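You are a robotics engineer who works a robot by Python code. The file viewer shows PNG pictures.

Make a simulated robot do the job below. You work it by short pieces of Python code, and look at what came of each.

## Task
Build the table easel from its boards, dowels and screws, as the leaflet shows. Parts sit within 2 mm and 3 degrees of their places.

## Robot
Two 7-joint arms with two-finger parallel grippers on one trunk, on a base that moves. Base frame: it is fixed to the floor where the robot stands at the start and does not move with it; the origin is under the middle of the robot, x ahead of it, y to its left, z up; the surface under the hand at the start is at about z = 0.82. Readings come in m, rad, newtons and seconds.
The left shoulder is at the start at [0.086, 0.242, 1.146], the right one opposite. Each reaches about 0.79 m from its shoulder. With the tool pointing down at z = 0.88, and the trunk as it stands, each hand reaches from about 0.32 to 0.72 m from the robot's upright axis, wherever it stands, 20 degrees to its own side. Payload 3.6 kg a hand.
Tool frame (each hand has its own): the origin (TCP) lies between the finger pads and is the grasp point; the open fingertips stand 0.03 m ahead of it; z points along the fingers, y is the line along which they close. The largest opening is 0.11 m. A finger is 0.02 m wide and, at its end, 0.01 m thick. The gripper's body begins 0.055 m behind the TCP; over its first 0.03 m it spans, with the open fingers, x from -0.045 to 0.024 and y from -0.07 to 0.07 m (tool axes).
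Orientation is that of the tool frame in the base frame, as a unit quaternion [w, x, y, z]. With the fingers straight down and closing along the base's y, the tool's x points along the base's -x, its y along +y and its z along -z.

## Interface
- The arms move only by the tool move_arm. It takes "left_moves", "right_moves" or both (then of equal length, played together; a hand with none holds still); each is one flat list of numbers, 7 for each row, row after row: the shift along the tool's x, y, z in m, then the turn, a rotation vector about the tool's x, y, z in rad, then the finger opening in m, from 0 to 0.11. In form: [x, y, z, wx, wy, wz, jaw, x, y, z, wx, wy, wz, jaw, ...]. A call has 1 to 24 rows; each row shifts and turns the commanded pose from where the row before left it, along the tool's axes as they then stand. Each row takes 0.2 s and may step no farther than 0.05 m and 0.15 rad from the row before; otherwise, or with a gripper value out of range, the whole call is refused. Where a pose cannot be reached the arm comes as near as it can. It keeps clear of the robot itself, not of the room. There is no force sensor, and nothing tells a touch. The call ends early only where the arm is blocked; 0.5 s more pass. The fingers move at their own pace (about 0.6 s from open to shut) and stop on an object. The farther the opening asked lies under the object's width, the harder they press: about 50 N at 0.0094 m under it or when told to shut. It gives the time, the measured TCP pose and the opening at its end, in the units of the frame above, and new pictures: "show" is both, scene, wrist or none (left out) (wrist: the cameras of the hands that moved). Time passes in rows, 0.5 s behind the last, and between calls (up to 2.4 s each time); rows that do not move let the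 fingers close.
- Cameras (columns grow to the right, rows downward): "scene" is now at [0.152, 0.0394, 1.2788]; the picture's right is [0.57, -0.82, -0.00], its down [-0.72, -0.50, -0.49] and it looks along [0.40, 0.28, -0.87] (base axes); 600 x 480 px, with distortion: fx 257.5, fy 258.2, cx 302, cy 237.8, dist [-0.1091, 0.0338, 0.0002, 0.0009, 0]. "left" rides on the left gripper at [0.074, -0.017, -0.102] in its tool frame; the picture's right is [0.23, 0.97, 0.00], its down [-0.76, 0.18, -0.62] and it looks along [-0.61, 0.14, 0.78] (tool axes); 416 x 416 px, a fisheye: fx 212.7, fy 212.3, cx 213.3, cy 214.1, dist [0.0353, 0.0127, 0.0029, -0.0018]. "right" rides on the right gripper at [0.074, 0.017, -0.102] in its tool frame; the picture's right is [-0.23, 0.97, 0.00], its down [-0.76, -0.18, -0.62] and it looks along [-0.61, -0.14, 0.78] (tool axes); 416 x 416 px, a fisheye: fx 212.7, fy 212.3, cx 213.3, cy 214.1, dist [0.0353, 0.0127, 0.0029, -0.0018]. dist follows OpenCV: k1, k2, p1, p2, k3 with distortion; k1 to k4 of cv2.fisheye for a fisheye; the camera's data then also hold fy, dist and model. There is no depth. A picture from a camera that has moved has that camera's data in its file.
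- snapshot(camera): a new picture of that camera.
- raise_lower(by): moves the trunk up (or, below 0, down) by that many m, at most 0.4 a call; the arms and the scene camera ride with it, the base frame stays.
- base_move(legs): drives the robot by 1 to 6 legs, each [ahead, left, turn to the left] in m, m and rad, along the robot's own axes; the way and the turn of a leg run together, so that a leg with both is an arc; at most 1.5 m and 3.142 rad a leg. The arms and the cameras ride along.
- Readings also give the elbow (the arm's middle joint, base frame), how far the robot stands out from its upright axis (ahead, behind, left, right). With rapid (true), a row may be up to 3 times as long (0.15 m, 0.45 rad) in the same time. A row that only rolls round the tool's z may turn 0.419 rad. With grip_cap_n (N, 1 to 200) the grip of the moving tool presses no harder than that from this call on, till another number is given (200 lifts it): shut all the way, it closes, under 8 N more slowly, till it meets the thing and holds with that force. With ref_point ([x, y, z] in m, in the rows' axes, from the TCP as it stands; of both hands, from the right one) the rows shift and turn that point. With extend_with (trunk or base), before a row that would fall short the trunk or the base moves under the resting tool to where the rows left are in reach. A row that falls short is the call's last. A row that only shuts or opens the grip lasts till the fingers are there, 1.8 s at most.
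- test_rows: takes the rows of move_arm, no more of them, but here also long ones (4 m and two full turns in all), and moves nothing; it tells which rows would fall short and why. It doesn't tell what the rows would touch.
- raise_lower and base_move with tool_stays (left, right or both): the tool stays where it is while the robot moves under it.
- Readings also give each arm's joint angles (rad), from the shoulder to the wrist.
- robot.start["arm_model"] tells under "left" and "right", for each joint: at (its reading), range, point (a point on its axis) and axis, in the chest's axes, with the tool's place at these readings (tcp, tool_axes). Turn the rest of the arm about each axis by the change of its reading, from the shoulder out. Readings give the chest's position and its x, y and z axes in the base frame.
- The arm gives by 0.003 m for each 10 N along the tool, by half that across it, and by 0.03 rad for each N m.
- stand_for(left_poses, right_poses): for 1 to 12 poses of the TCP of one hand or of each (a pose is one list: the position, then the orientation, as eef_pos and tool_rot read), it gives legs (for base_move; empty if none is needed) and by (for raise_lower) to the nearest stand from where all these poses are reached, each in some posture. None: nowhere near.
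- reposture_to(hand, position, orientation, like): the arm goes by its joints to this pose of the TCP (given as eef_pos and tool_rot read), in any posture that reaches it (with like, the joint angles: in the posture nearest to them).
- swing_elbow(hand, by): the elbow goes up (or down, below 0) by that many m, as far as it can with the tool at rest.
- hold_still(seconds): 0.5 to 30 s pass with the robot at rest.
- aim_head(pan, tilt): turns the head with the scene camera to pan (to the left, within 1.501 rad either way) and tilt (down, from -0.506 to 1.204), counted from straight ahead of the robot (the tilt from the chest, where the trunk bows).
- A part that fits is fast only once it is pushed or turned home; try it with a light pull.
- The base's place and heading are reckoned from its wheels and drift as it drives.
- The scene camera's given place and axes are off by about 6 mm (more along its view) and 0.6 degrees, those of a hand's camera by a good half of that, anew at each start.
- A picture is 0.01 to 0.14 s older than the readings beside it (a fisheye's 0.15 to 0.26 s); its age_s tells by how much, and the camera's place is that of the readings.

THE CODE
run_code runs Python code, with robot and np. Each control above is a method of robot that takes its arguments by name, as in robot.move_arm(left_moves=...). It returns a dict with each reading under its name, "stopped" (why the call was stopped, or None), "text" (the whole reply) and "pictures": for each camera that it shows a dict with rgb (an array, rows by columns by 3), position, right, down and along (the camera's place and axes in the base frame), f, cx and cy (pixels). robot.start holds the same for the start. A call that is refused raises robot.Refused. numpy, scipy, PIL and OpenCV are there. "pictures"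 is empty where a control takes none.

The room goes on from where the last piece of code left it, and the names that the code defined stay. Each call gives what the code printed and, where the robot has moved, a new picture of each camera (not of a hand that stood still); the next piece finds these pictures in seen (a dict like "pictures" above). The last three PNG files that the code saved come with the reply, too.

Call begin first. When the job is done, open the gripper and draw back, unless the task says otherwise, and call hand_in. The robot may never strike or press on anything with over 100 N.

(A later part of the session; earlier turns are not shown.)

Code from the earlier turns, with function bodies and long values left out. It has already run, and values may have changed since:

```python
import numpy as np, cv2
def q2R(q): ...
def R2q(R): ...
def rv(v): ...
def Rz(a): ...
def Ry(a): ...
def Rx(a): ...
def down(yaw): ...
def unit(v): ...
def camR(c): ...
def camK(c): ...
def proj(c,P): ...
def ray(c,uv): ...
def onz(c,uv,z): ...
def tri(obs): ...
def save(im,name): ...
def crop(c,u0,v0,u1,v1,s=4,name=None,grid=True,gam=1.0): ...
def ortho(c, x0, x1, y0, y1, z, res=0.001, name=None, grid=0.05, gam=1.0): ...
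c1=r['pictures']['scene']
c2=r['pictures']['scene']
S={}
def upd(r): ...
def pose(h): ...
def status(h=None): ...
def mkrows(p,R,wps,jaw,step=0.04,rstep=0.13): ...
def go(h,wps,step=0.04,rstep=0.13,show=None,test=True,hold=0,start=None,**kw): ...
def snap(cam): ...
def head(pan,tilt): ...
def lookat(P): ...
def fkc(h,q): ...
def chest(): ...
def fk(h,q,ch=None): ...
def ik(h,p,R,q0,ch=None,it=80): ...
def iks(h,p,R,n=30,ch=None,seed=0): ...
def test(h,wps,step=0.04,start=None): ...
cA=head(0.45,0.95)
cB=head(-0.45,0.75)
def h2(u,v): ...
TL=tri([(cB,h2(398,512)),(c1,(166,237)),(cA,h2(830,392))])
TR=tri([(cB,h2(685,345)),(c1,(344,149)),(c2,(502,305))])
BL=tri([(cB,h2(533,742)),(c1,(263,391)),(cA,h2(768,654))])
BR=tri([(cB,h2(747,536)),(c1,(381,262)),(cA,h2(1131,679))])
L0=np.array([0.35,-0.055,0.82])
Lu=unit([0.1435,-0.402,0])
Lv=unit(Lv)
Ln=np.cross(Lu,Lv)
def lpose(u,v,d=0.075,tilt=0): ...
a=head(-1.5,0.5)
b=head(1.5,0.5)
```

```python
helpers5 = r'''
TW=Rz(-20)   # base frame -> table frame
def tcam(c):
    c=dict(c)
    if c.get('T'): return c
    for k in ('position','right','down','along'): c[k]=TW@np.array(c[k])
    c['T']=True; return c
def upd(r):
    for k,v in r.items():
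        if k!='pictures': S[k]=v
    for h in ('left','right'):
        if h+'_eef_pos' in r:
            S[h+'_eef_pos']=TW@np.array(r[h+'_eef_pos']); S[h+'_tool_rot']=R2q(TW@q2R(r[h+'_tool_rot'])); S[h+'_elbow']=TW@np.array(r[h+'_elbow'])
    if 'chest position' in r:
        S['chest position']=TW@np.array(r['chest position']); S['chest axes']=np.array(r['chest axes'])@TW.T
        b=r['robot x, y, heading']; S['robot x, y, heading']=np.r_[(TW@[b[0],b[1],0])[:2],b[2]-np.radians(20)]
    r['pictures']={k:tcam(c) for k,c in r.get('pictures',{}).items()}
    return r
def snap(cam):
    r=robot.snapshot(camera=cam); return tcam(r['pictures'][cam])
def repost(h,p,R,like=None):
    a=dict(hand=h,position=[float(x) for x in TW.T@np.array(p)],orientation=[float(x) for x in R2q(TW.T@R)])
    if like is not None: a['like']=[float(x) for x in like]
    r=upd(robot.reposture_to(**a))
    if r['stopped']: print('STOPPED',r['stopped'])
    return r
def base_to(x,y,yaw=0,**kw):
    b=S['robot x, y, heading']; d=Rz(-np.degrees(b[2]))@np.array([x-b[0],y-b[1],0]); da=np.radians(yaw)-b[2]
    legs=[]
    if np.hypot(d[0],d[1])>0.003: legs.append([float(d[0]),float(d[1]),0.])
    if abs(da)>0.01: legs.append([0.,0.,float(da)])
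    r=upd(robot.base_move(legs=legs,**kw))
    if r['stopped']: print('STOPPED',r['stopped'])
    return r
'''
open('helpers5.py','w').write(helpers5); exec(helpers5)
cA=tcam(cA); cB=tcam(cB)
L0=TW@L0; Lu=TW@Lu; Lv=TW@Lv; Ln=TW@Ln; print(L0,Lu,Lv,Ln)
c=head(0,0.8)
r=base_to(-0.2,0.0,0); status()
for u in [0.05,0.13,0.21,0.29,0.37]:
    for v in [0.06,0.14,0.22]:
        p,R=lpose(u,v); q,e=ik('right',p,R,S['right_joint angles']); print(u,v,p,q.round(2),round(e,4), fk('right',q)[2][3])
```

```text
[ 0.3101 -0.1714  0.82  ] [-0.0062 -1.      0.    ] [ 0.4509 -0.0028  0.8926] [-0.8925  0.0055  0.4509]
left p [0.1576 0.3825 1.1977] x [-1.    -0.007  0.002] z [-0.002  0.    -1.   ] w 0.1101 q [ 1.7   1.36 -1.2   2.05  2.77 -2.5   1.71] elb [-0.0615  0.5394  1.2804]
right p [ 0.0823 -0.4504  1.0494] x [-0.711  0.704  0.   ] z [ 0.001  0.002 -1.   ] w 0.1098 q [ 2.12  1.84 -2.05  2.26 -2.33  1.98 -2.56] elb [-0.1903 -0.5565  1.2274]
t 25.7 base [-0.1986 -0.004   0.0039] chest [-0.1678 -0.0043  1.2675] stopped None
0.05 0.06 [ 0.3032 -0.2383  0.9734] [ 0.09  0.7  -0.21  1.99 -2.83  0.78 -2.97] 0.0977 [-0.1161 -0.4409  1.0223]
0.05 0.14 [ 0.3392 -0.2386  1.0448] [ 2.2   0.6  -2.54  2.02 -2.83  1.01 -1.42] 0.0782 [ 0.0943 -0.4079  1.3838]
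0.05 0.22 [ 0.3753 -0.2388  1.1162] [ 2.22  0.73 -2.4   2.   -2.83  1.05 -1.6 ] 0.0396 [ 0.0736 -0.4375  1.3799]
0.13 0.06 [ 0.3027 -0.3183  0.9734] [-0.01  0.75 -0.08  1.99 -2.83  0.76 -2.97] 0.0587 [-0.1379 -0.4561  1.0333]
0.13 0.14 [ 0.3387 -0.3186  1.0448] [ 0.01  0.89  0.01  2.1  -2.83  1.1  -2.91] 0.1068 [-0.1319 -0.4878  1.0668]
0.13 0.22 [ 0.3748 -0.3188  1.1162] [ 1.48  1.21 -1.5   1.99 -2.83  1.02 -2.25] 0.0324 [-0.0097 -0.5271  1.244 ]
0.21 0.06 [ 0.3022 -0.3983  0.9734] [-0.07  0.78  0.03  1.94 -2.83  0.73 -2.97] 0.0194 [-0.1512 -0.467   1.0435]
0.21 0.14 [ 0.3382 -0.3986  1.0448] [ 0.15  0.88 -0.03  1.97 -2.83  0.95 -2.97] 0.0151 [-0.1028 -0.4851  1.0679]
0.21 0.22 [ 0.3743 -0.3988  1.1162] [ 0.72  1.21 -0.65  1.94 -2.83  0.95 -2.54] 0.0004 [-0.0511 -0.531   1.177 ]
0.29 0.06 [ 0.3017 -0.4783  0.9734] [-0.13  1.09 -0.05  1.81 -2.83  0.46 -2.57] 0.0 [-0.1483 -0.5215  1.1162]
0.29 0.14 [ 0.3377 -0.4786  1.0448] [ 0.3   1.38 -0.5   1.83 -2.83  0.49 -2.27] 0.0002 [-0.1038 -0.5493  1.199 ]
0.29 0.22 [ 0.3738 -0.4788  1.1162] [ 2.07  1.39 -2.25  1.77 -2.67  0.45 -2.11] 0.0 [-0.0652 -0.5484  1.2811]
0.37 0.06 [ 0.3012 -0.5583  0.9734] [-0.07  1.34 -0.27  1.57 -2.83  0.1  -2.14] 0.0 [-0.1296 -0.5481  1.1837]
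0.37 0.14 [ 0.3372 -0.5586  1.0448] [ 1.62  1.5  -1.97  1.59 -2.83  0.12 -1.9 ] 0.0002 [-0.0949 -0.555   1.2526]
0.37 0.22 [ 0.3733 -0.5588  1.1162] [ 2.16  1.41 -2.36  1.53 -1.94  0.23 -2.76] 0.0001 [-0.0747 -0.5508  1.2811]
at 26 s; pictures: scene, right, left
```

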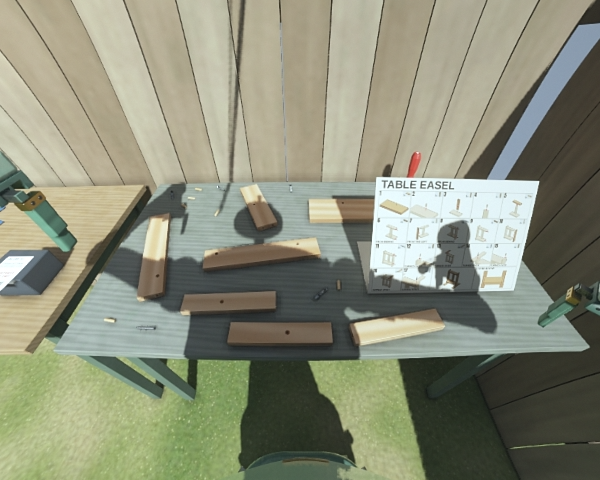

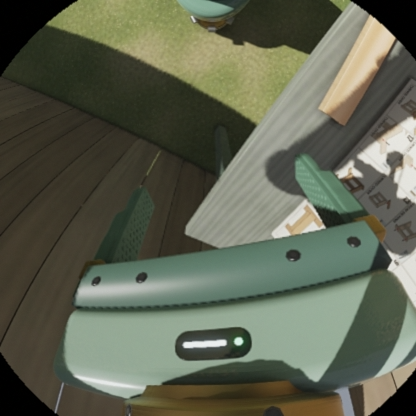

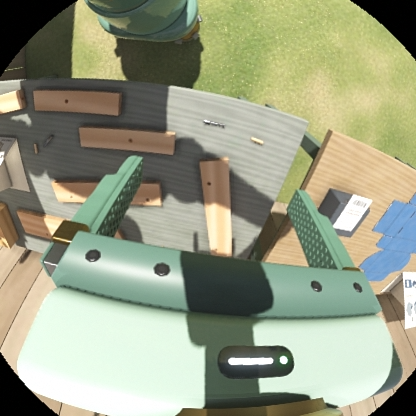

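```python
cS=r['pictures']['scene']
ortho(cS,0.05,0.95,-0.75,0.7,0.83,0.0012,'o.png',0.1)
def lpose(u,v,d=0.075,tilt=0,roll=0):
    z=-Ln; x=-Lv; y=np.cross(z,x); R=np.stack([x,y,z],1)
    R=R@Rz(roll)@Ry(tilt)
    cam=L0+Lu*u+Lv*v+Ln*(d+0.102)
    return cam-R@np.array([0.074,0.017,-0.102]),R
import time
t=time.time()
for roll in [0,90,180,-90]:
  for u,v in [(0.05,0.14),(0.37,0.14)]:
    p,R=lpose(u,v,roll=roll); o=iks('right',p,R,12)
    print(roll,u,v,len(o))
    for m,q in o[:3]: print('   ',round(m,2),q.round(2),fk('right',q)[2][3])
print(time.time()-t)
```

```text
0 0.05 0.14 9
    0.39 [ 0.26  0.12 -0.1   2.12  0.38 -1.41  0.57] [-0.0645 -0.2793  0.9653]
    0.39 [ 0.61  0.81 -0.78  2.12  0.44 -1.4   1.45] [-0.0116 -0.4569  1.0774]
    0.31 [ 0.25 -0.09  0.04  2.12  0.36 -1.4   0.32] [-0.0666 -0.2179  0.9642]
0 0.37 0.14 11
    0.93 [ 0.22  1.42 -0.41  1.59  1.09 -0.25  0.48] [-0.1105 -0.5525  1.2108]
    0.8 [ 0.43  0.4   0.67  1.59  1.17 -1.43 -0.23] [-0.0298 -0.3835  1.0096]
    0.7 [ 0.53  0.3   0.79  1.59  1.11 -1.55 -0.31] [-0.0017 -0.3555  1.0105]
90 0.05 0.14 8
    0.43 [ 1.45  1.07 -2.12  2.09  0.08 -1.23 -2.4 ] [ 0.0208 -0.506   1.2149]
    0.43 [ 1.21  1.11 -1.84  2.09  0.07 -1.19 -2.55] [-0.0011 -0.5127  1.1888]
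    0.16 [ 0.08 -0.25  0.35  2.08  0.55 -1.15  1.38] [-0.1223 -0.1795  0.9606]
90 0.37 0.14 12
    0.97 [-0.08  1.1   0.06  1.34  1.89 -0.38  0.93] [-0.1393 -0.5244  1.1219]
    0.79 [ 0.77  1.46 -1.33  1.34 -2.07 -0.24 -0.96] [-0.099  -0.5526  1.2205]
    0.61 [-0.07  1.04  0.13  1.34 -1.56  0.45 -2.39] [-0.14   -0.5171  1.1085]
180 0.05 0.14 7
    0.49 [-0.03  0.32 -0.38  2.02 -0.1  -0.98 -2.2 ] [-0.1537 -0.3325  0.9646]
    0.49 [ 0.16  0.6  -0.71  2.02 -0.11 -1.14 -1.73] [-0.1029 -0.4066  1.0002]
    0.49 [ 0.04  0.45 -0.52  2.02 -0.12 -1.05 -1.98] [-0.1331 -0.3694  0.978 ]
180 0.37 0.14 10
    0.9 [-0.22  1.13 -0.14  1.61  0.08 -0.14 -2.02] [-0.159  -0.5261  1.1254]
    0.9 [-0.18  1.2  -0.25  1.61 -0.48 -0.16 -1.37] [-0.149  -0.5348  1.1437]
    0.9 [-0.08  1.29 -0.44  1.61 -0.8  -0.24 -0.91] [-0.1356 -0.5423  1.164 ]
-90 0.05 0.14 7
    0.45 [ 0.68  0.62 -1.09  2.06  0.25 -1.57  0.13] [ 0.0162 -0.4043  1.05  ]
    0.44 [ 0.33  0.35 -0.64  2.06  2.43  1.42  1.95] [-0.0516 -0.3351  0.9808]
    0.37 [ 0.13 -0.04 -0.31  2.06 -0.   -1.24 -0.92] [-0.105  -0.2257  0.9559]
-90 0.37 0.14 9
    0.67 [ 0.13  0.34  0.47  1.85  1.01 -1.15 -1.64] [-0.1083 -0.3636  0.9778]
    0.67 [-0.01  0.66  0.25  1.85  0.94 -0.87 -1.36] [-0.1402 -0.4424  1.0216]
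    0.67 [-0.07  1.1  -0.07  1.85  0.59 -0.55 -0.75] [-0.1388 -0.5227  1.1186]
3.509495258331299
at 26 s; pictures: o.png
```

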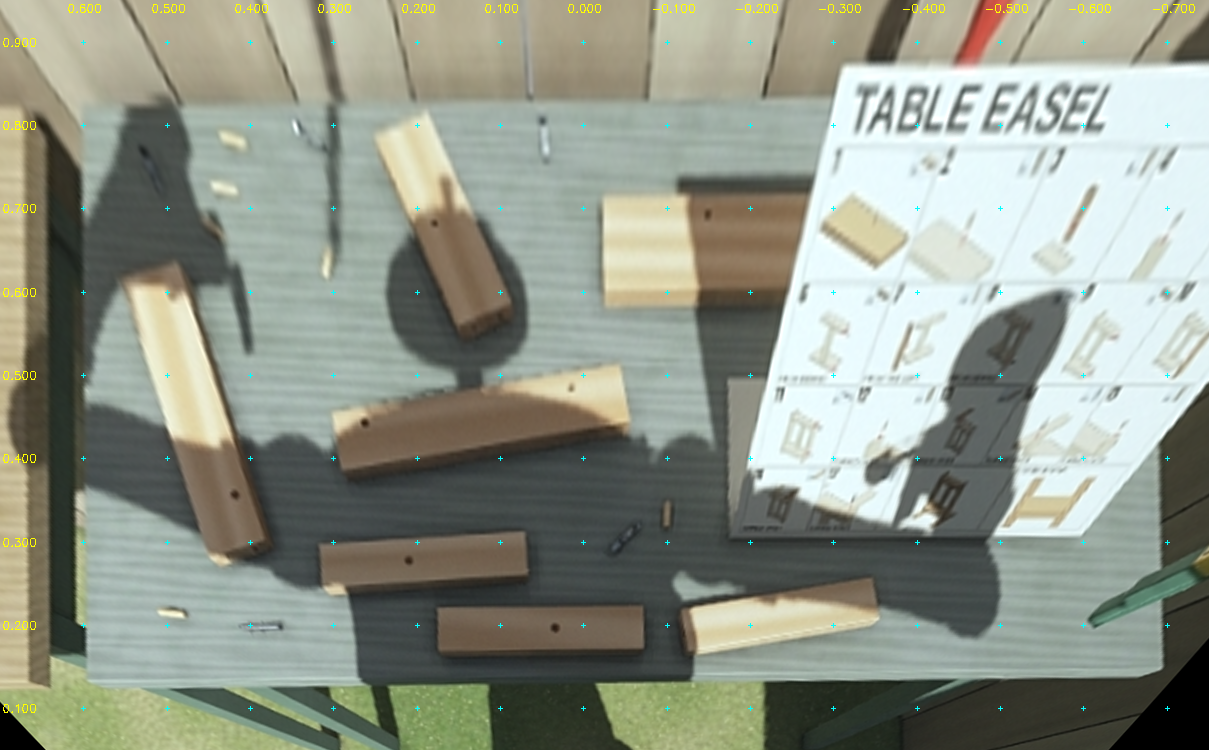

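```python
p,R=lpose(0.21,0.14); p0=np.array([0.17,-0.48,1.10])
q,e=ik('right',p0,R,[0.4,1.0,-0.5,2.1,0.6,-1.0,1.0]); print(q,e)
repost('right',p0,R,q); status('right')
LP={}
for u,v in [(0.21,0.22),(0.13,0.22),(0.05,0.22)]:
    p,R=lpose(u,v,d=0.09); test('right',[(p,R)])
```

```text
[ 0.6936  2.0816 -1.2773  2.3468 -0.5137 -0.4638  2.4347] 2.7610602537146564e-06
right p [ 0.1686 -0.4809  1.1002] x [-0.452  0.002 -0.892] z [ 0.892 -0.008 -0.452] w 0.1098 q [ 0.75  2.08 -1.31  2.34 -0.48 -0.44  2.37] elb [-0.2198 -0.5349  1.3696]
t 30.9 base [-0.1985 -0.0039  0.0019] chest [-0.1682 -0.0022  1.2657] stopped None
2 every row is in reach
2 every row is in reach
2 every row is in reach
at 31 s; pictures: scene, right
```

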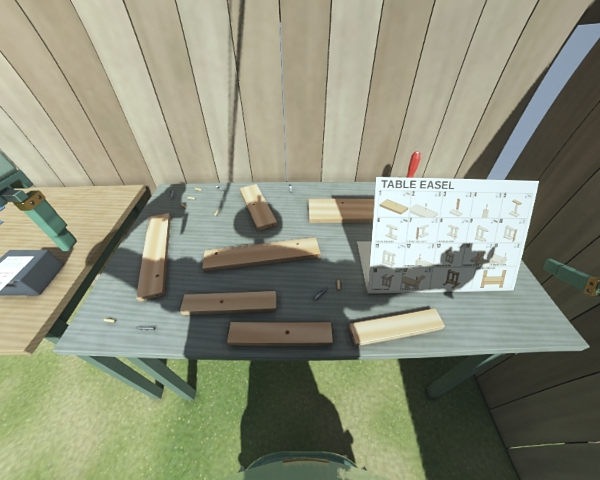

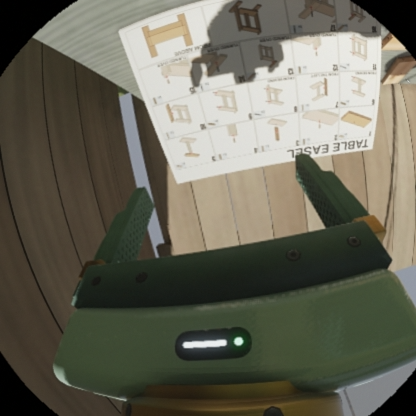

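```python
def lrect(c,u0,u1,v0,v1,res=0.0002,norm=True):
    us=np.arange(u0,u1,res); vs=np.arange(v1,v0,-res)
    V,U=np.meshgrid(vs,us,indexing='ij'); P=L0+U.reshape(-1,1)*Lu+V.reshape(-1,1)*Lv
    uv=proj(c,P).reshape(len(vs),len(us),2).astype(np.float32)
    im=cv2.remap(c['rgb'],uv[...,0],uv[...,1],cv2.INTER_LANCZOS4)
    return im
cR=tcam(seen['right']); cS=tcam(seen['scene'])
for a,b in [((119,28),(515,291)),((177,183),(539,181)),((373,148),(375,178))]:
    print(tri([(cR,a),(cS,b)]))
print(L0+0.425*Lu, L0+0.425*Lu+0.31*Lv, L0+0.31*Lv)
p,R=lpose(0.13,0.21,d=0.085); r=go('right',[(p,R)],hold=1); c=snap('right'); LP[(0.13,0.21)]=c
save(lrect(c,-0.01,0.26,0.12,0.29,0.00022),'a.png'); status('right')
```

```text
(array([ 0.2856, -0.5729,  0.8536]), [0.0029, 0.0029])
(array([ 0.4531, -0.5861,  1.0882]), [0.0062, 0.0062])
(array([ 0.4553, -0.1717,  1.0837]), [0.004, 0.004])
[ 0.3074 -0.5964  0.82  ] [ 0.4472 -0.5972  1.0967] [ 0.4499 -0.1723  1.0967]
right p [ 0.3644 -0.3186  1.112 ] x [-0.452  0.003 -0.892] z [ 0.892 -0.007 -0.452] w 0.1098 q [ 0.64  0.95 -0.53  2.08  0.74 -1.3   1.2 ] elb [-0.0237 -0.489   1.1113]
t 33.4 base [-0.1985 -0.0039  0.0019] chest [-0.168  -0.0022  1.2657] stopped None
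at 33 s; pictures: scene, right, a.png
```

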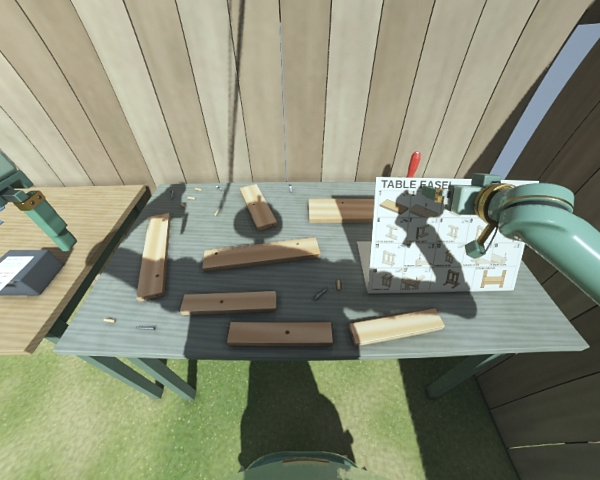

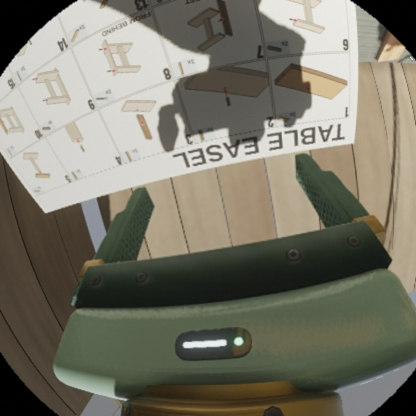

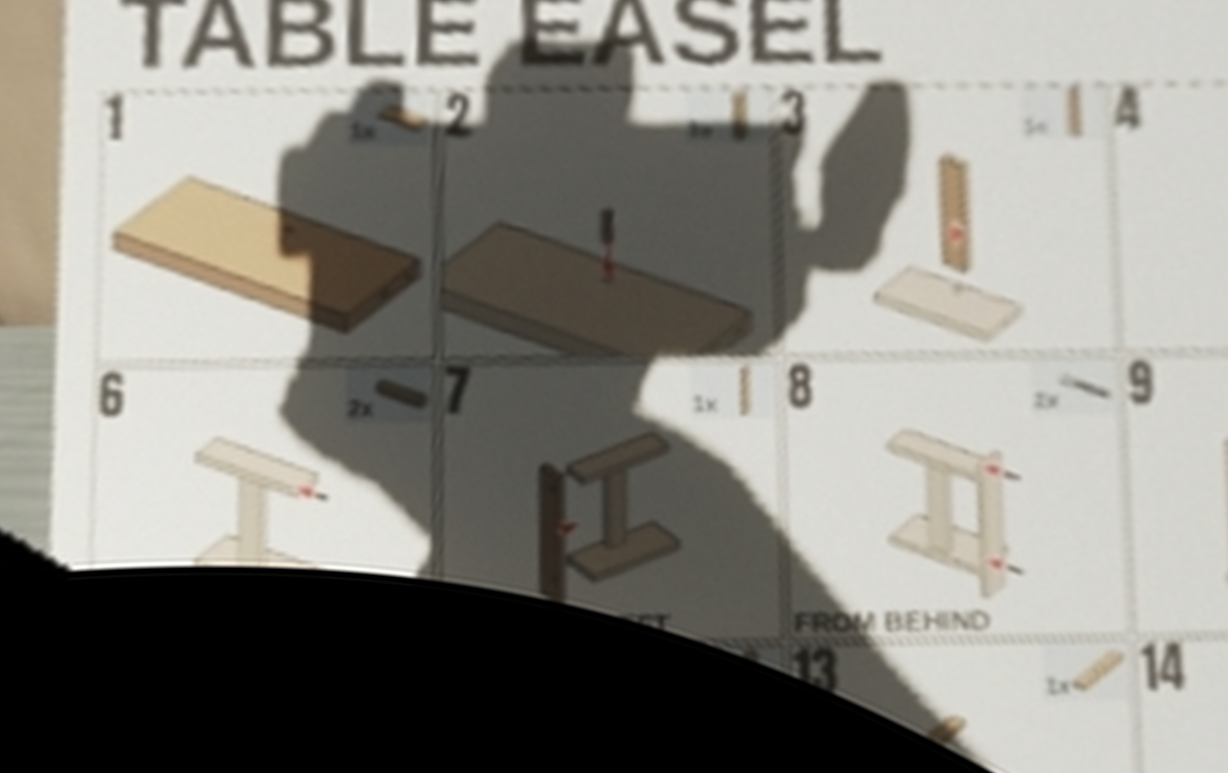

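```python
for u,v in [(0.26,0.20),(0.26,0.10),(0.13,0.10)]:
    p,R=lpose(u,v,d=0.085); r=go('right',[(p,R)],hold=1); c=snap('right'); LP[(u,v)]=c
ims=[lrect(LP[k],-0.01,0.43,-0.01,0.32,0.0007) for k in LP]
save(np.vstack([np.hstack(ims[:2]),np.hstack([ims[3],ims[2]])]),'a.png')
```

```text
at 38 s; pictures: scene, right, a.png
```

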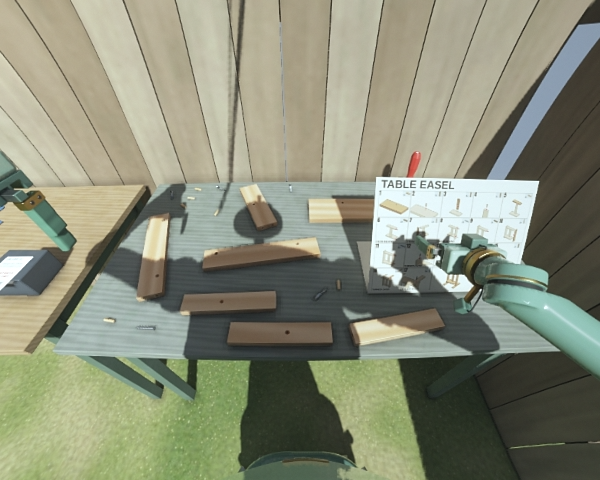

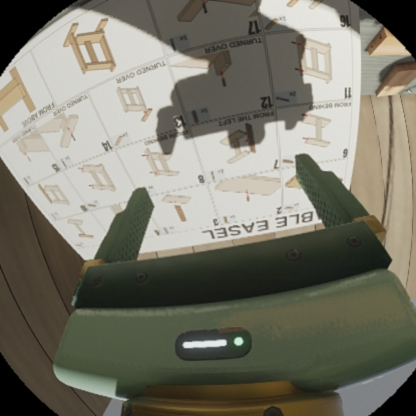

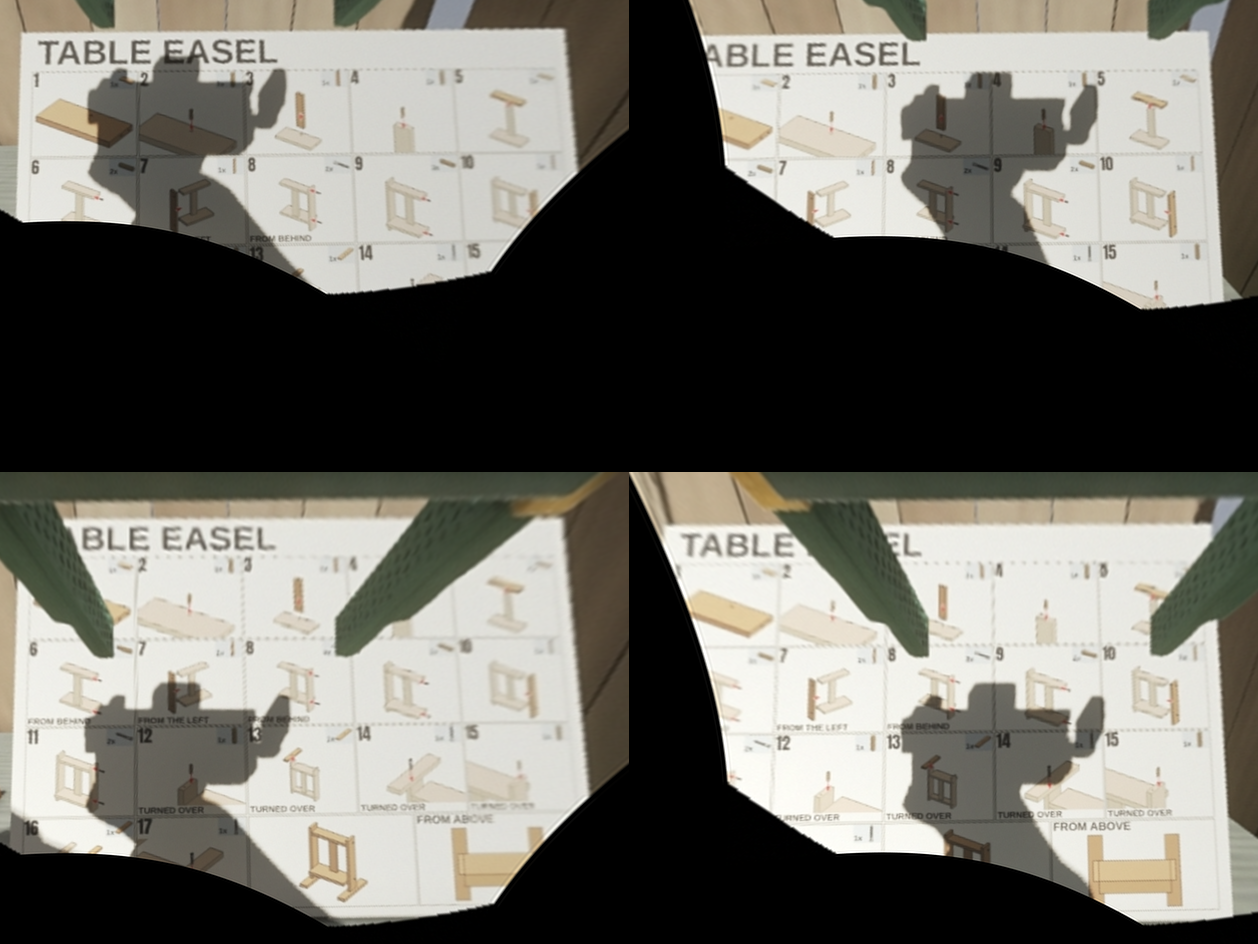

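```python
ks=list(LP.keys()); off={0:(0,0),1:(629,0),3:(0,472),2:(629,472)}
def ob(i,x,y):
    c=LP[ks[i]]; P=L0+(-0.01+(x-off[i][0])*0.0007)*Lu+(0.32-(y-off[i][1])*0.0007)*Lv
    return (c,proj(c,P)[0])
pts=[tri([ob(0,242,70),ob(1,884,72),ob(3,241,556),ob(2,886,563)]),
tri([ob(0,245,156),ob(1,883,156),ob(3,243,640),ob(2,885,645)]),
tri([ob(0,457,154),ob(1,1098,155),ob(3,457,638),ob(2,1101,646)]),
tri([ob(0,247,243),ob(3,245,726),ob(2,884,731)]),
tri([ob(3,356,815),ob(2,993,819)]),
tri([ob(0,138,157),ob(1,777,155),ob(3,137,640),ob(2,777,645)]),
tri([ob(3,246,815),ob(2,882,820)])]
for p,e in pts: print(p,e,(p-L0)@np.stack([Lu,Lv,Ln],1))
```

```text
[ 0.4488 -0.3334  1.0577] [0.0018, 0.0011, 0.001, 0.0032] [ 0.1612  0.2751 -0.0175]
[ 0.4165 -0.3344  1.0009] [0.0019, 0.0021, 0.0004, 0.0031] [ 0.1623  0.2098 -0.0143]
[ 0.4196 -0.4982  1.0007] [0.0013, 0.002, 0.002, 0.0035] [ 0.3261  0.2116 -0.018 ]
[ 0.385  -0.3357  0.9429] [0.0023, 0.001, 0.003] [ 0.1638  0.1439 -0.0123]
[ 0.3508 -0.4158  0.8856] [0.0014, 0.0014] [ 0.2441  0.0776 -0.0081]
[ 0.4168 -0.2541  1.0008] [0.0013, 0.0026, 0.0008, 0.0035] [ 0.0821  0.2097 -0.0142]
[ 0.3503 -0.3352  0.8858] [0.0018, 0.0018] [ 0.1636  0.0773 -0.0071]
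at 38 s; pictures: none, as the robot has not moved
```

```python
Lu=unit([0.0125,-1,0]); Lv=np.array([0.5,0.00625,0.866]); Lv=unit(Lv-Lu*(Lv@Lu)); Ln=np.cross(Lu,Lv)
L0=np.array([0.4165,-0.3344,1.0009])-0.1625*Lu-0.21*Lv
for p,e in pts: print((p-L0)@np.stack([Lu,Lv,Ln],1))
LQ=[]
def scan(us,v,d=0.055,tilt=0):
    for u in us:
        p,R=lpose(u,v,d=d,tilt=tilt); r=go('right',[(p,R)],hold=1); LQ.append(((u,v),snap('right')))
scan([0.04,0.12,0.20,0.28,0.36],0.205)
scan([0.36,0.28,0.20,0.12,0.04],0.14)
def norm(im):
    f=im.astype(np.float32); g=f.max(2)
    bg=cv2.morphologyEx(g,cv2.MORPH_CLOSE,cv2.getStructuringElement(cv2.MORPH_ELLIPSE,(61,61)))
    bg=cv2.GaussianBlur(bg,(0,0),2)
    return np.clip(f/np.maximum(bg,20)[...,None]*245,0,255).astype(np.uint8)
def panel(c,col,row,res=0.00016):
    u0=0.0815*col; v1=0.276-0.066*row
    return lrect(c,u0-0.002,u0+0.0835,v1-0.068,v1+0.002,res)
top=[norm(panel(LQ[i][1],i,0,0.0002)) for i in range(5)]
sec=[norm(panel(LQ[9-i][1],i,1,0.0002)) for i in range(5)]
save(np.vstack([np.hstack(top[:3]),np.hstack(sec[:3])]),'a.png'); save(np.vstack([np.hstack(top[3:]),np.hstack(sec[3:])]),'b.png')
```

```text
[0.1619 0.2753 0.0004]
[0.1625 0.2099 0.    ]
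[ 0.3263  0.2104 -0.001 ]
[ 0.1634  0.144  -0.0017]
[0.2431 0.0767 0.0001]
[ 0.0822  0.2106 -0.0012]
[ 0.1625  0.0772 -0.0002]
at 49 s; pictures: scene, right, a.png, b.png
```

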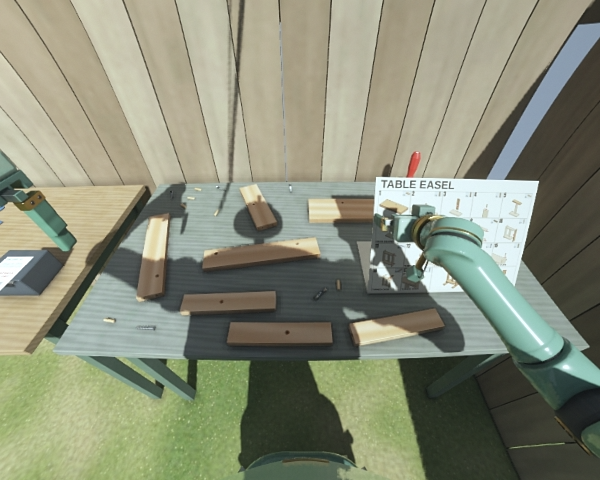

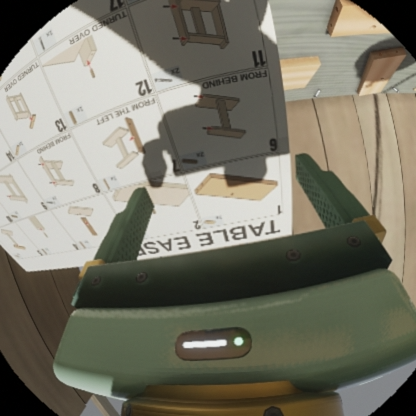

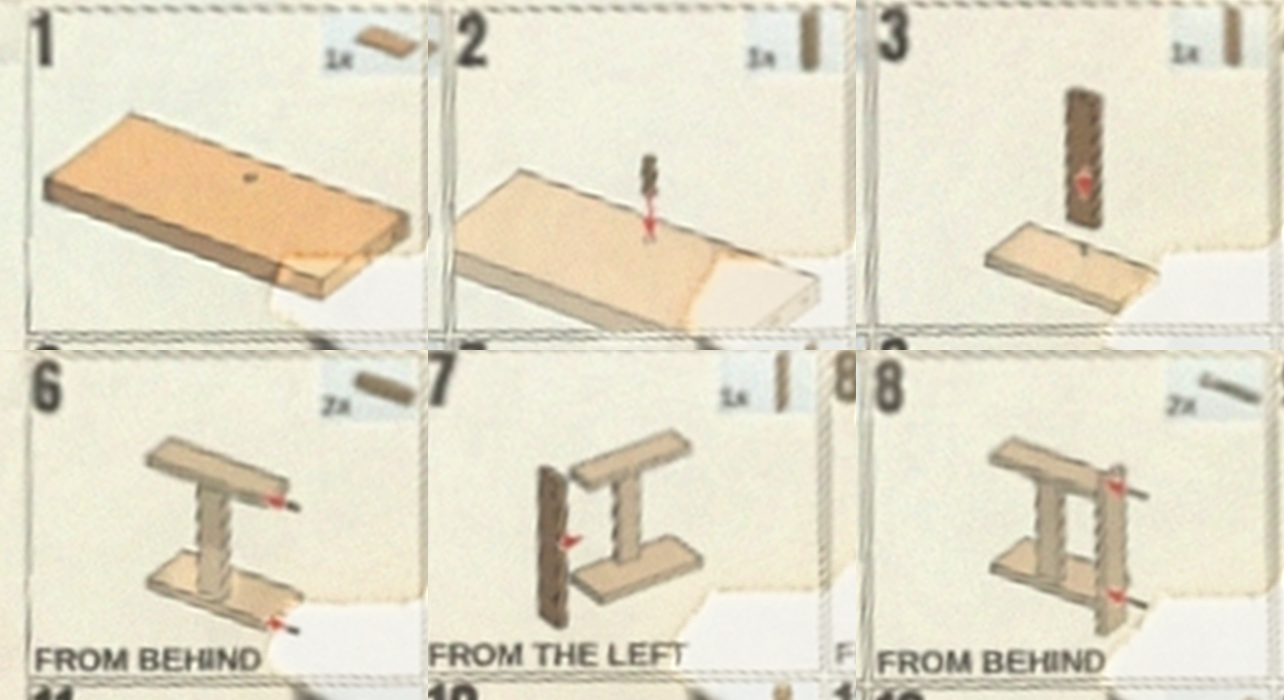

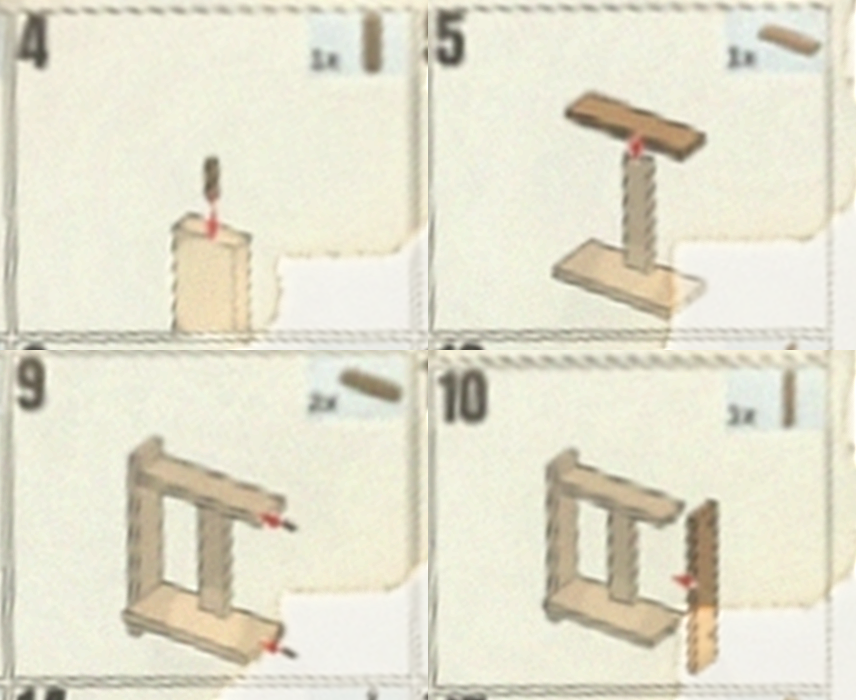

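```python
scan([0.04,0.12,0.20,0.28,0.36],0.075)
scan([0.36,0.28,0.20,0.12,0.04],0.025)
r3=[norm(panel(LQ[10+i][1],i,2,0.0002)) for i in range(5)]
r4=[norm(panel(LQ[19-i][1],i,3,0.0002)) for i in range(5)]
save(np.vstack([np.hstack(r3[:3]),np.hstack(r4[:3])]),'a.png'); save(np.vstack([np.hstack(r3[3:]),np.hstack(r4[3:])]),'b.png')
p,R=lpose(0.2,0.1,d=0.12); r=go('right',[(p,R)])
```

```text
at 62 s; pictures: scene, right, a.png, b.png
```

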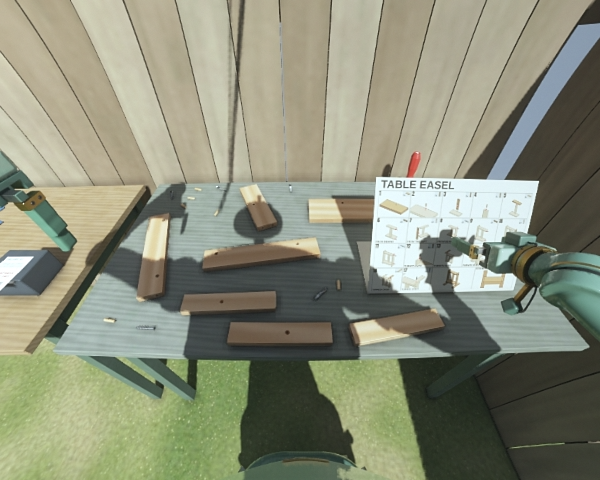

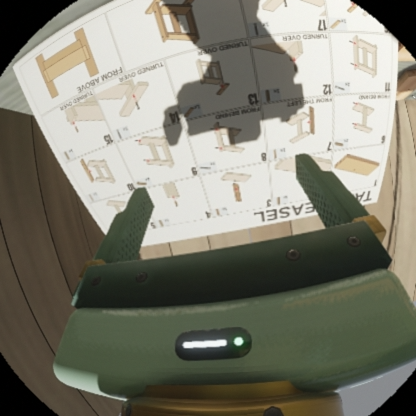

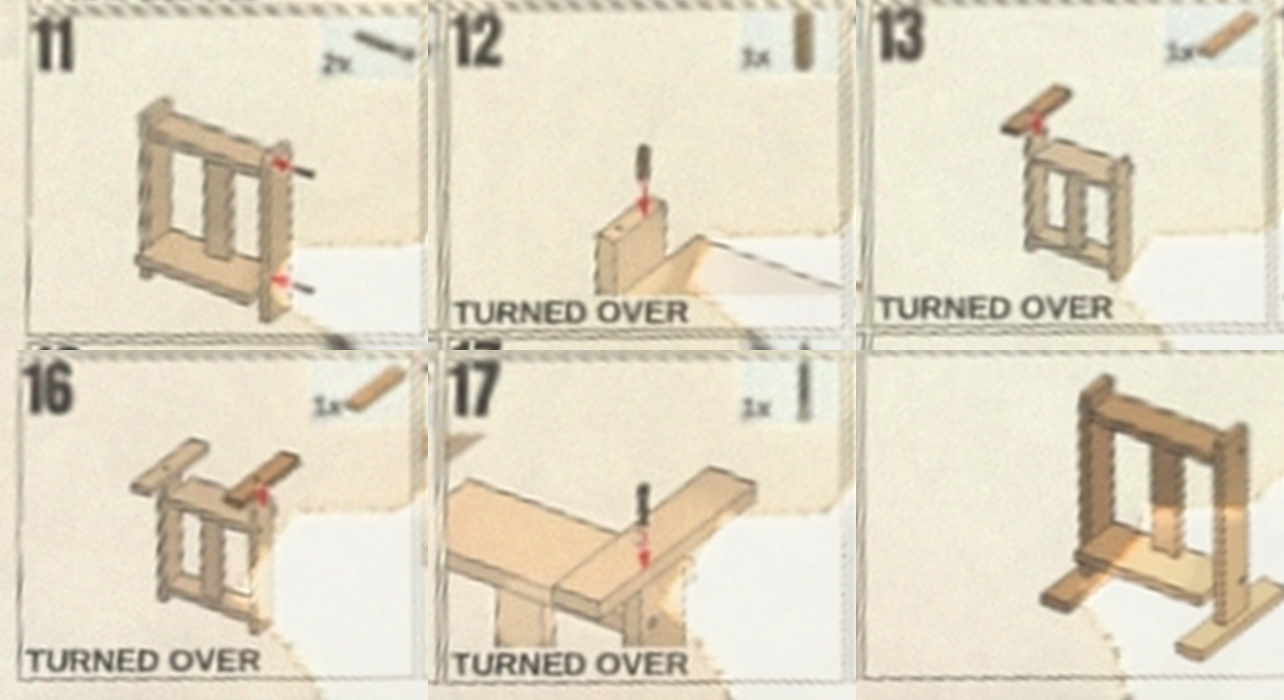

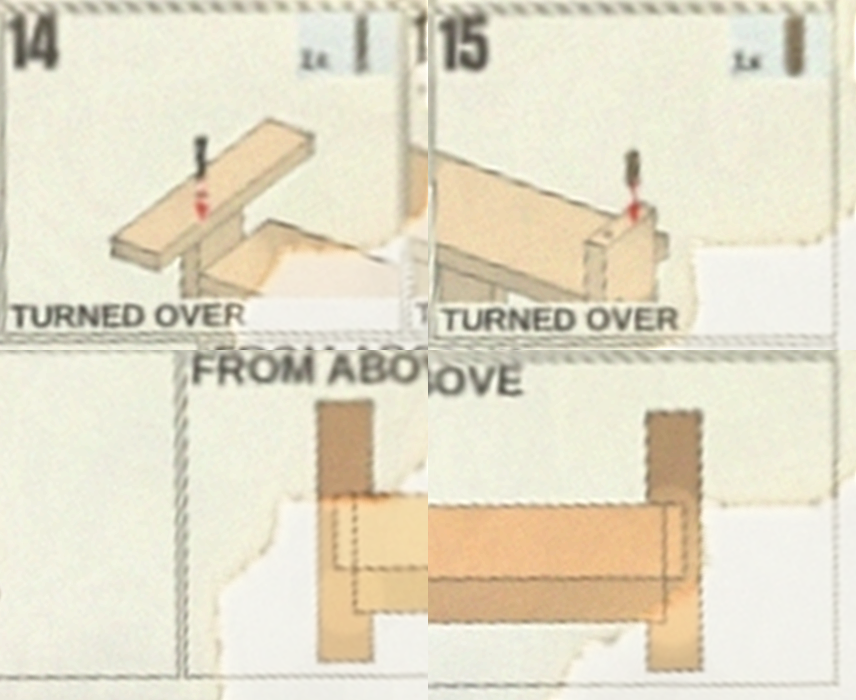

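```python
ALL=[c for k,c in LQ]+list(LP.values())+[tcam(seen['right'])]
# mask of the picture that the gripper does not cover
gm=np.zeros((416,416),np.uint8); cv2.fillPoly(gm,[np.array([(0,0),(415,0),(415,190),(375,205),(312,145),(285,148),(318,222),(150,250),(160,180),(125,180),(70,255),(0,255)])],1)
yy,xx=np.mgrid[:416,:416]; gm&=(np.hypot(xx-213,yy-214)<235).astype(np.uint8)
def fuse(u0,u1,v0,v1,res=0.00015,N=6):
    ctr=L0+(u0+u1)/2*Lu+(v0+v1)/2*Lv
    cand=[]
    for c in ALL:
        m=lrect(dict(c,rgb=gm*255),u0,u1,v0,v1,0.002)
        d=ctr-c['position']; q=np.linalg.norm(d)**2/abs(d@Ln)
        if (m>200).mean()>0.9: cand.append((q,c))
    cand.sort(key=lambda a:a[0]); cand=cand[:N]
    ims=[]
    for q,c in cand:
        im=lrect(c,u0,u1,v0,v1,res).astype(np.float32)
        k=int(0.016/res)//2*2+1
        bg=np.stack([cv2.morphologyEx(cv2.GaussianBlur(im[...,i],(0,0),3),cv2.MORPH_CLOSE,np.ones((k,k),np.uint8)) for i in range(3)],2)
        ims.append(im/np.maximum(bg,15))
    ref=ims[0].mean(2); out=[ims[0]]
    for im in ims[1:]:
        W=np.eye(3,dtype=np.float32)
        try:
            sh,_=cv2.phaseCorrelate(1-ref,1-im.mean(2)); W[0,2],W[1,2]=sh
            cc,W=cv2.findTransformECC(ref,im.mean(2),W,cv2.MOTION_HOMOGRAPHY,(3,60,1e-5),None,9)
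            out.append(cv2.warpPerspective(im,W,ref.shape[::-1],flags=cv2.INTER_LINEAR|cv2.WARP_INVERSE_MAP,borderValue=(1,1,1)))
        except Exception as e: pass
    f=(np.median(out,0)+np.mean(out,0))/2
    f=f+1.2*(f-cv2.GaussianBlur(f,(0,0),0.0008/res))
    return np.clip(f*245,0,255).astype(np.uint8)
a=fuse(0.18,0.27,0.008,0.08,0.00012); b=fuse(0.295,0.395,0.008,0.08,0.00012); save(np.hstack([a,b]),'a.png')
def fp(col,row): return fuse(0.0815*col,0.0815*(col+1),0.276-0.066*(row+1),0.276-0.066*row,0.00014)[:470,:580]
save(np.vstack([np.hstack([fp(0,0),fp(0,1)]),np.hstack([fp(2,1),fp(3,1)])]),'b.png')
save(np.vstack([np.hstack([fp(0,2),fp(2,2)]),np.hstack([fp(3,2),fp(1,3)])]),'c.png')
```

```text
at 62 s; pictures: a.png, b.png, c.png
```

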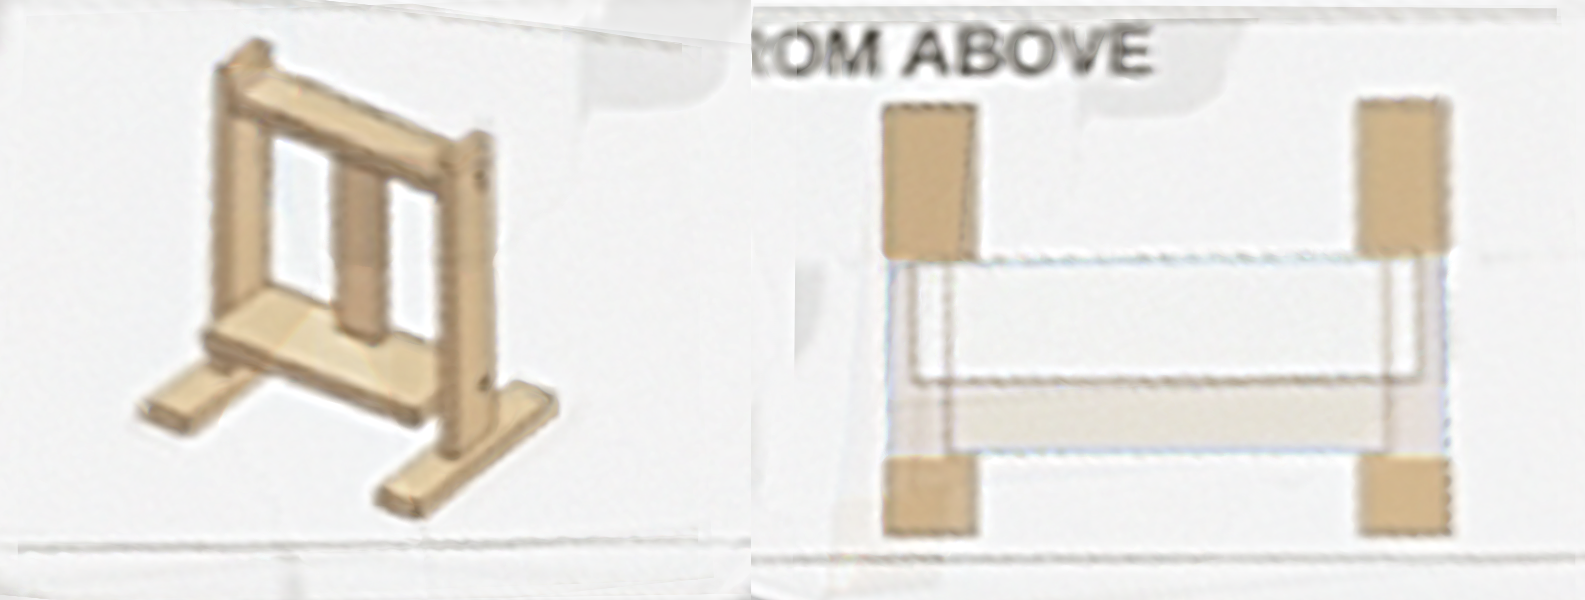

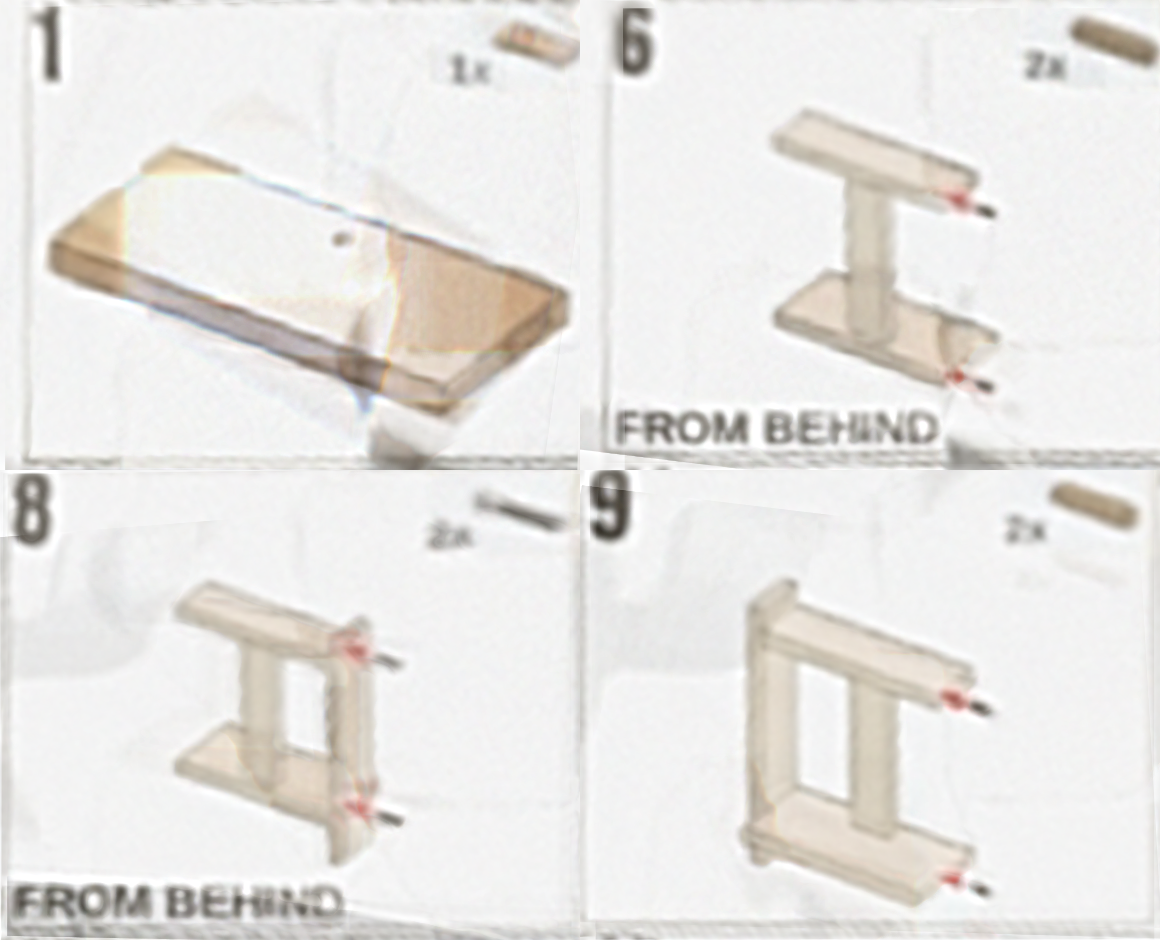

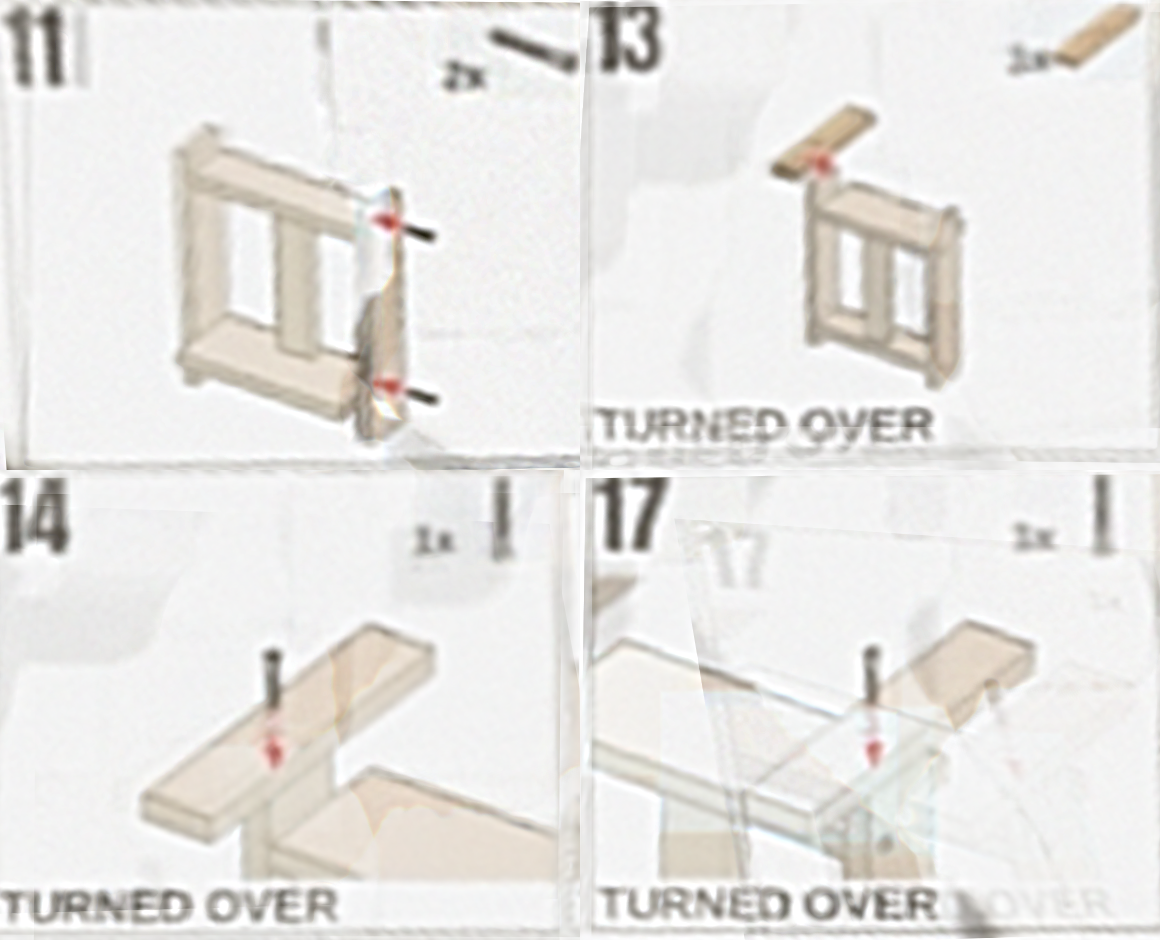

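```python
status()
for h,p in [('right',(0.3,-0.15,0.9)),('left',(0.3,0.2,0.9))]:
    o=iks(h,p,down(0),30)
    print(h)
    for m,q in o[:14]: print('   ',round(m,2),q.round(2),fk(h,q)[2][3])
```

```text
left p [0.1579 0.3832 1.1973] x [-1.    -0.005  0.002] z [-0.002  0.    -1.   ] w 0.1101 q [ 1.67  1.36 -1.17  2.05  2.78 -2.52  1.73] elb [-0.058   0.5389  1.2779]
right p [ 0.2961 -0.3923  1.0288] x [-0.497 -0.008 -0.868] z [ 0.867  0.014 -0.497] w 0.1098 q [-0.02  0.9   0.02  2.12  0.73 -1.    0.8 ] elb [-0.138  -0.4908  1.0701]
t 62.2 base [-0.1985 -0.0039  0.0019] chest [-0.1682 -0.0031  1.2672] stopped None
right
    0.9 [ 1.26  0.5  -1.54  1.44  1.74 -1.64  1.47] [ 0.1195 -0.3666  1.1556]
    0.87 [ 1.36  0.49 -1.69  1.44  1.78 -1.52  1.45] [ 0.1283 -0.3656  1.1785]
    0.43 [ 1.38  0.49 -1.73  1.44 -2.22  1.5  -2.57] [ 0.13   -0.365   1.1833]
    0.4 [ 1.34  0.5  -1.67  1.44 -2.27  1.55 -2.6 ] [ 0.1266 -0.3662  1.1743]
    0.37 [ 0.65  0.08 -0.41  1.44  1.27 -2.49  1.4 ] [ 0.0414 -0.2571  1.0159]
    0.36 [ 0.64  0.06 -0.38  1.44  2.42  2.51  2.56] [ 0.04   -0.2526  1.0147]
    0.35 [ 1.68  0.37 -2.22  1.44 -1.74  1.11 -2.42] [ 0.1523 -0.3356  1.2561]
    0.21 [ 1.12  0.48 -1.32  1.44 -2.6   1.81 -2.79] [ 0.106  -0.3622  1.1237]
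    0.2 [ 0.58 -0.2  -0.05  1.44  0.85 -2.54  1.1 ] [ 0.023  -0.1795  1.011 ]
    0.17 [ 0.58 -0.24 -0.01  1.44  0.79 -2.52  1.05] [ 0.0218 -0.1707  1.0126]
    0.14 [ 0.58 -0.26  0.01  1.44  0.74 -2.51  1.02] [ 0.021  -0.1648  1.0139]
    0.14 [ 0.58 -0.26  0.02  1.44  0.73 -2.51  1.01] [ 0.0209 -0.1635  1.0142]
    0.13 [ 0.58 -0.27  0.03  1.44  1.88  2.5   2.17] [ 0.0207 -0.1614  1.0148]
    0.13 [ 0.58 -0.27  0.03  1.44  1.88  2.5   2.17] [ 0.0207 -0.1612  1.0148]
left
    0.94 [ 1.32  0.62 -1.63  1.47  1.77 -1.54  1.34] [0.105  0.3962 1.1751]
    0.85 [ 1.38  0.61 -1.71  1.47  1.79 -1.48  1.33] [0.1094 0.3952 1.1866]
    0.39 [ 1.66  0.52 -2.17  1.47 -1.81  1.14 -2.53] [0.1322 0.3733 1.25  ]
    0.34 [ 0.62  0.13 -0.3   1.47  1.28 -2.52  1.29] [0.0308 0.2727 1.0123]
    0.31 [ 0.6   0.08 -0.23  1.47  2.31  2.55  2.35] [0.0283 0.2585 1.009 ]
    0.29 [ 1.31  0.62 -1.61  1.47 -2.29  1.56 -2.71] [0.1038 0.3963 1.1721]
    0.28 [ 0.58 -0.02 -0.1   1.47  1.08 -2.58  1.16] [0.0246 0.2292 1.0059]
    0.2 [ 0.58 -0.2   0.1   1.47  0.77 -2.54  0.92] [0.0223 0.181  1.0106]
    0.18 [ 0.59 -0.22  0.13  1.47  0.74 -2.53  0.89] [0.0223 0.1759 1.0118]
    0.17 [ 0.59 -0.23  0.15  1.47  1.85  2.52  2.01] [0.0224 0.1718 1.0129]
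    0.15 [ 0.59 -0.25  0.17  1.47  0.67 -2.51  0.84] [0.0225 0.1672 1.0143]
    0.15 [ 0.59 -0.25  0.17  1.47  0.67 -2.5   0.84] [0.0226 0.1671 1.0144]
    0.14 [ 0.59 -0.27  0.19  1.47  0.64 -2.49  0.81] [0.0227 0.163  1.0157]
    0.12 [ 1.09  0.59 -1.27  1.47 -2.59  1.8  -2.89] [0.0852 0.3907 1.1257]
at 62 s; pictures: none, as the robot has not moved
```

```python
go('right',[((0.22,-0.36,1.08),None)])
test('right',[((0.25,-0.2,1.02),down(0))])
go('right',[((0.25,-0.2,1.02),down(0))]); status('right')
upd(robot.raise_lower(by=0.15)); status()
```

```text
3 every row is in reach
right p [ 0.2487 -0.1995  1.0205] x [-1.     0.001  0.001] z [-0.001 -0.004 -1.   ] w 0.1098 q [ 1.05  0.67 -0.96  1.88  2.1  -2.43  1.93] elb [ 0.0748 -0.4176  1.1312]
t 65.7 base [-0.1985 -0.0039  0.0019] chest [-0.1681 -0.003   1.2672] stopped None
left p [0.1587 0.384  1.3464] x [-1.    -0.005  0.002] z [-0.002  0.    -1.   ] w 0.1101 q [ 1.78  1.31 -1.39  1.97  2.69 -2.42  1.61] elb [-0.0705  0.5344  1.445 ]
right p [ 0.2505 -0.1992  1.1696] x [-1.     0.001  0.   ] z [-0.    -0.002 -1.   ] w 0.1098 q [ 1.39  0.74 -1.48  1.77  2.02 -1.89  1.64] elb [ 0.075  -0.4316  1.3697]
t 68.1 base [-0.1985 -0.0039  0.0019] chest [-0.1914 -0.0032  1.4159] stopped None
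at 68 s; pictures: scene, right, left
```

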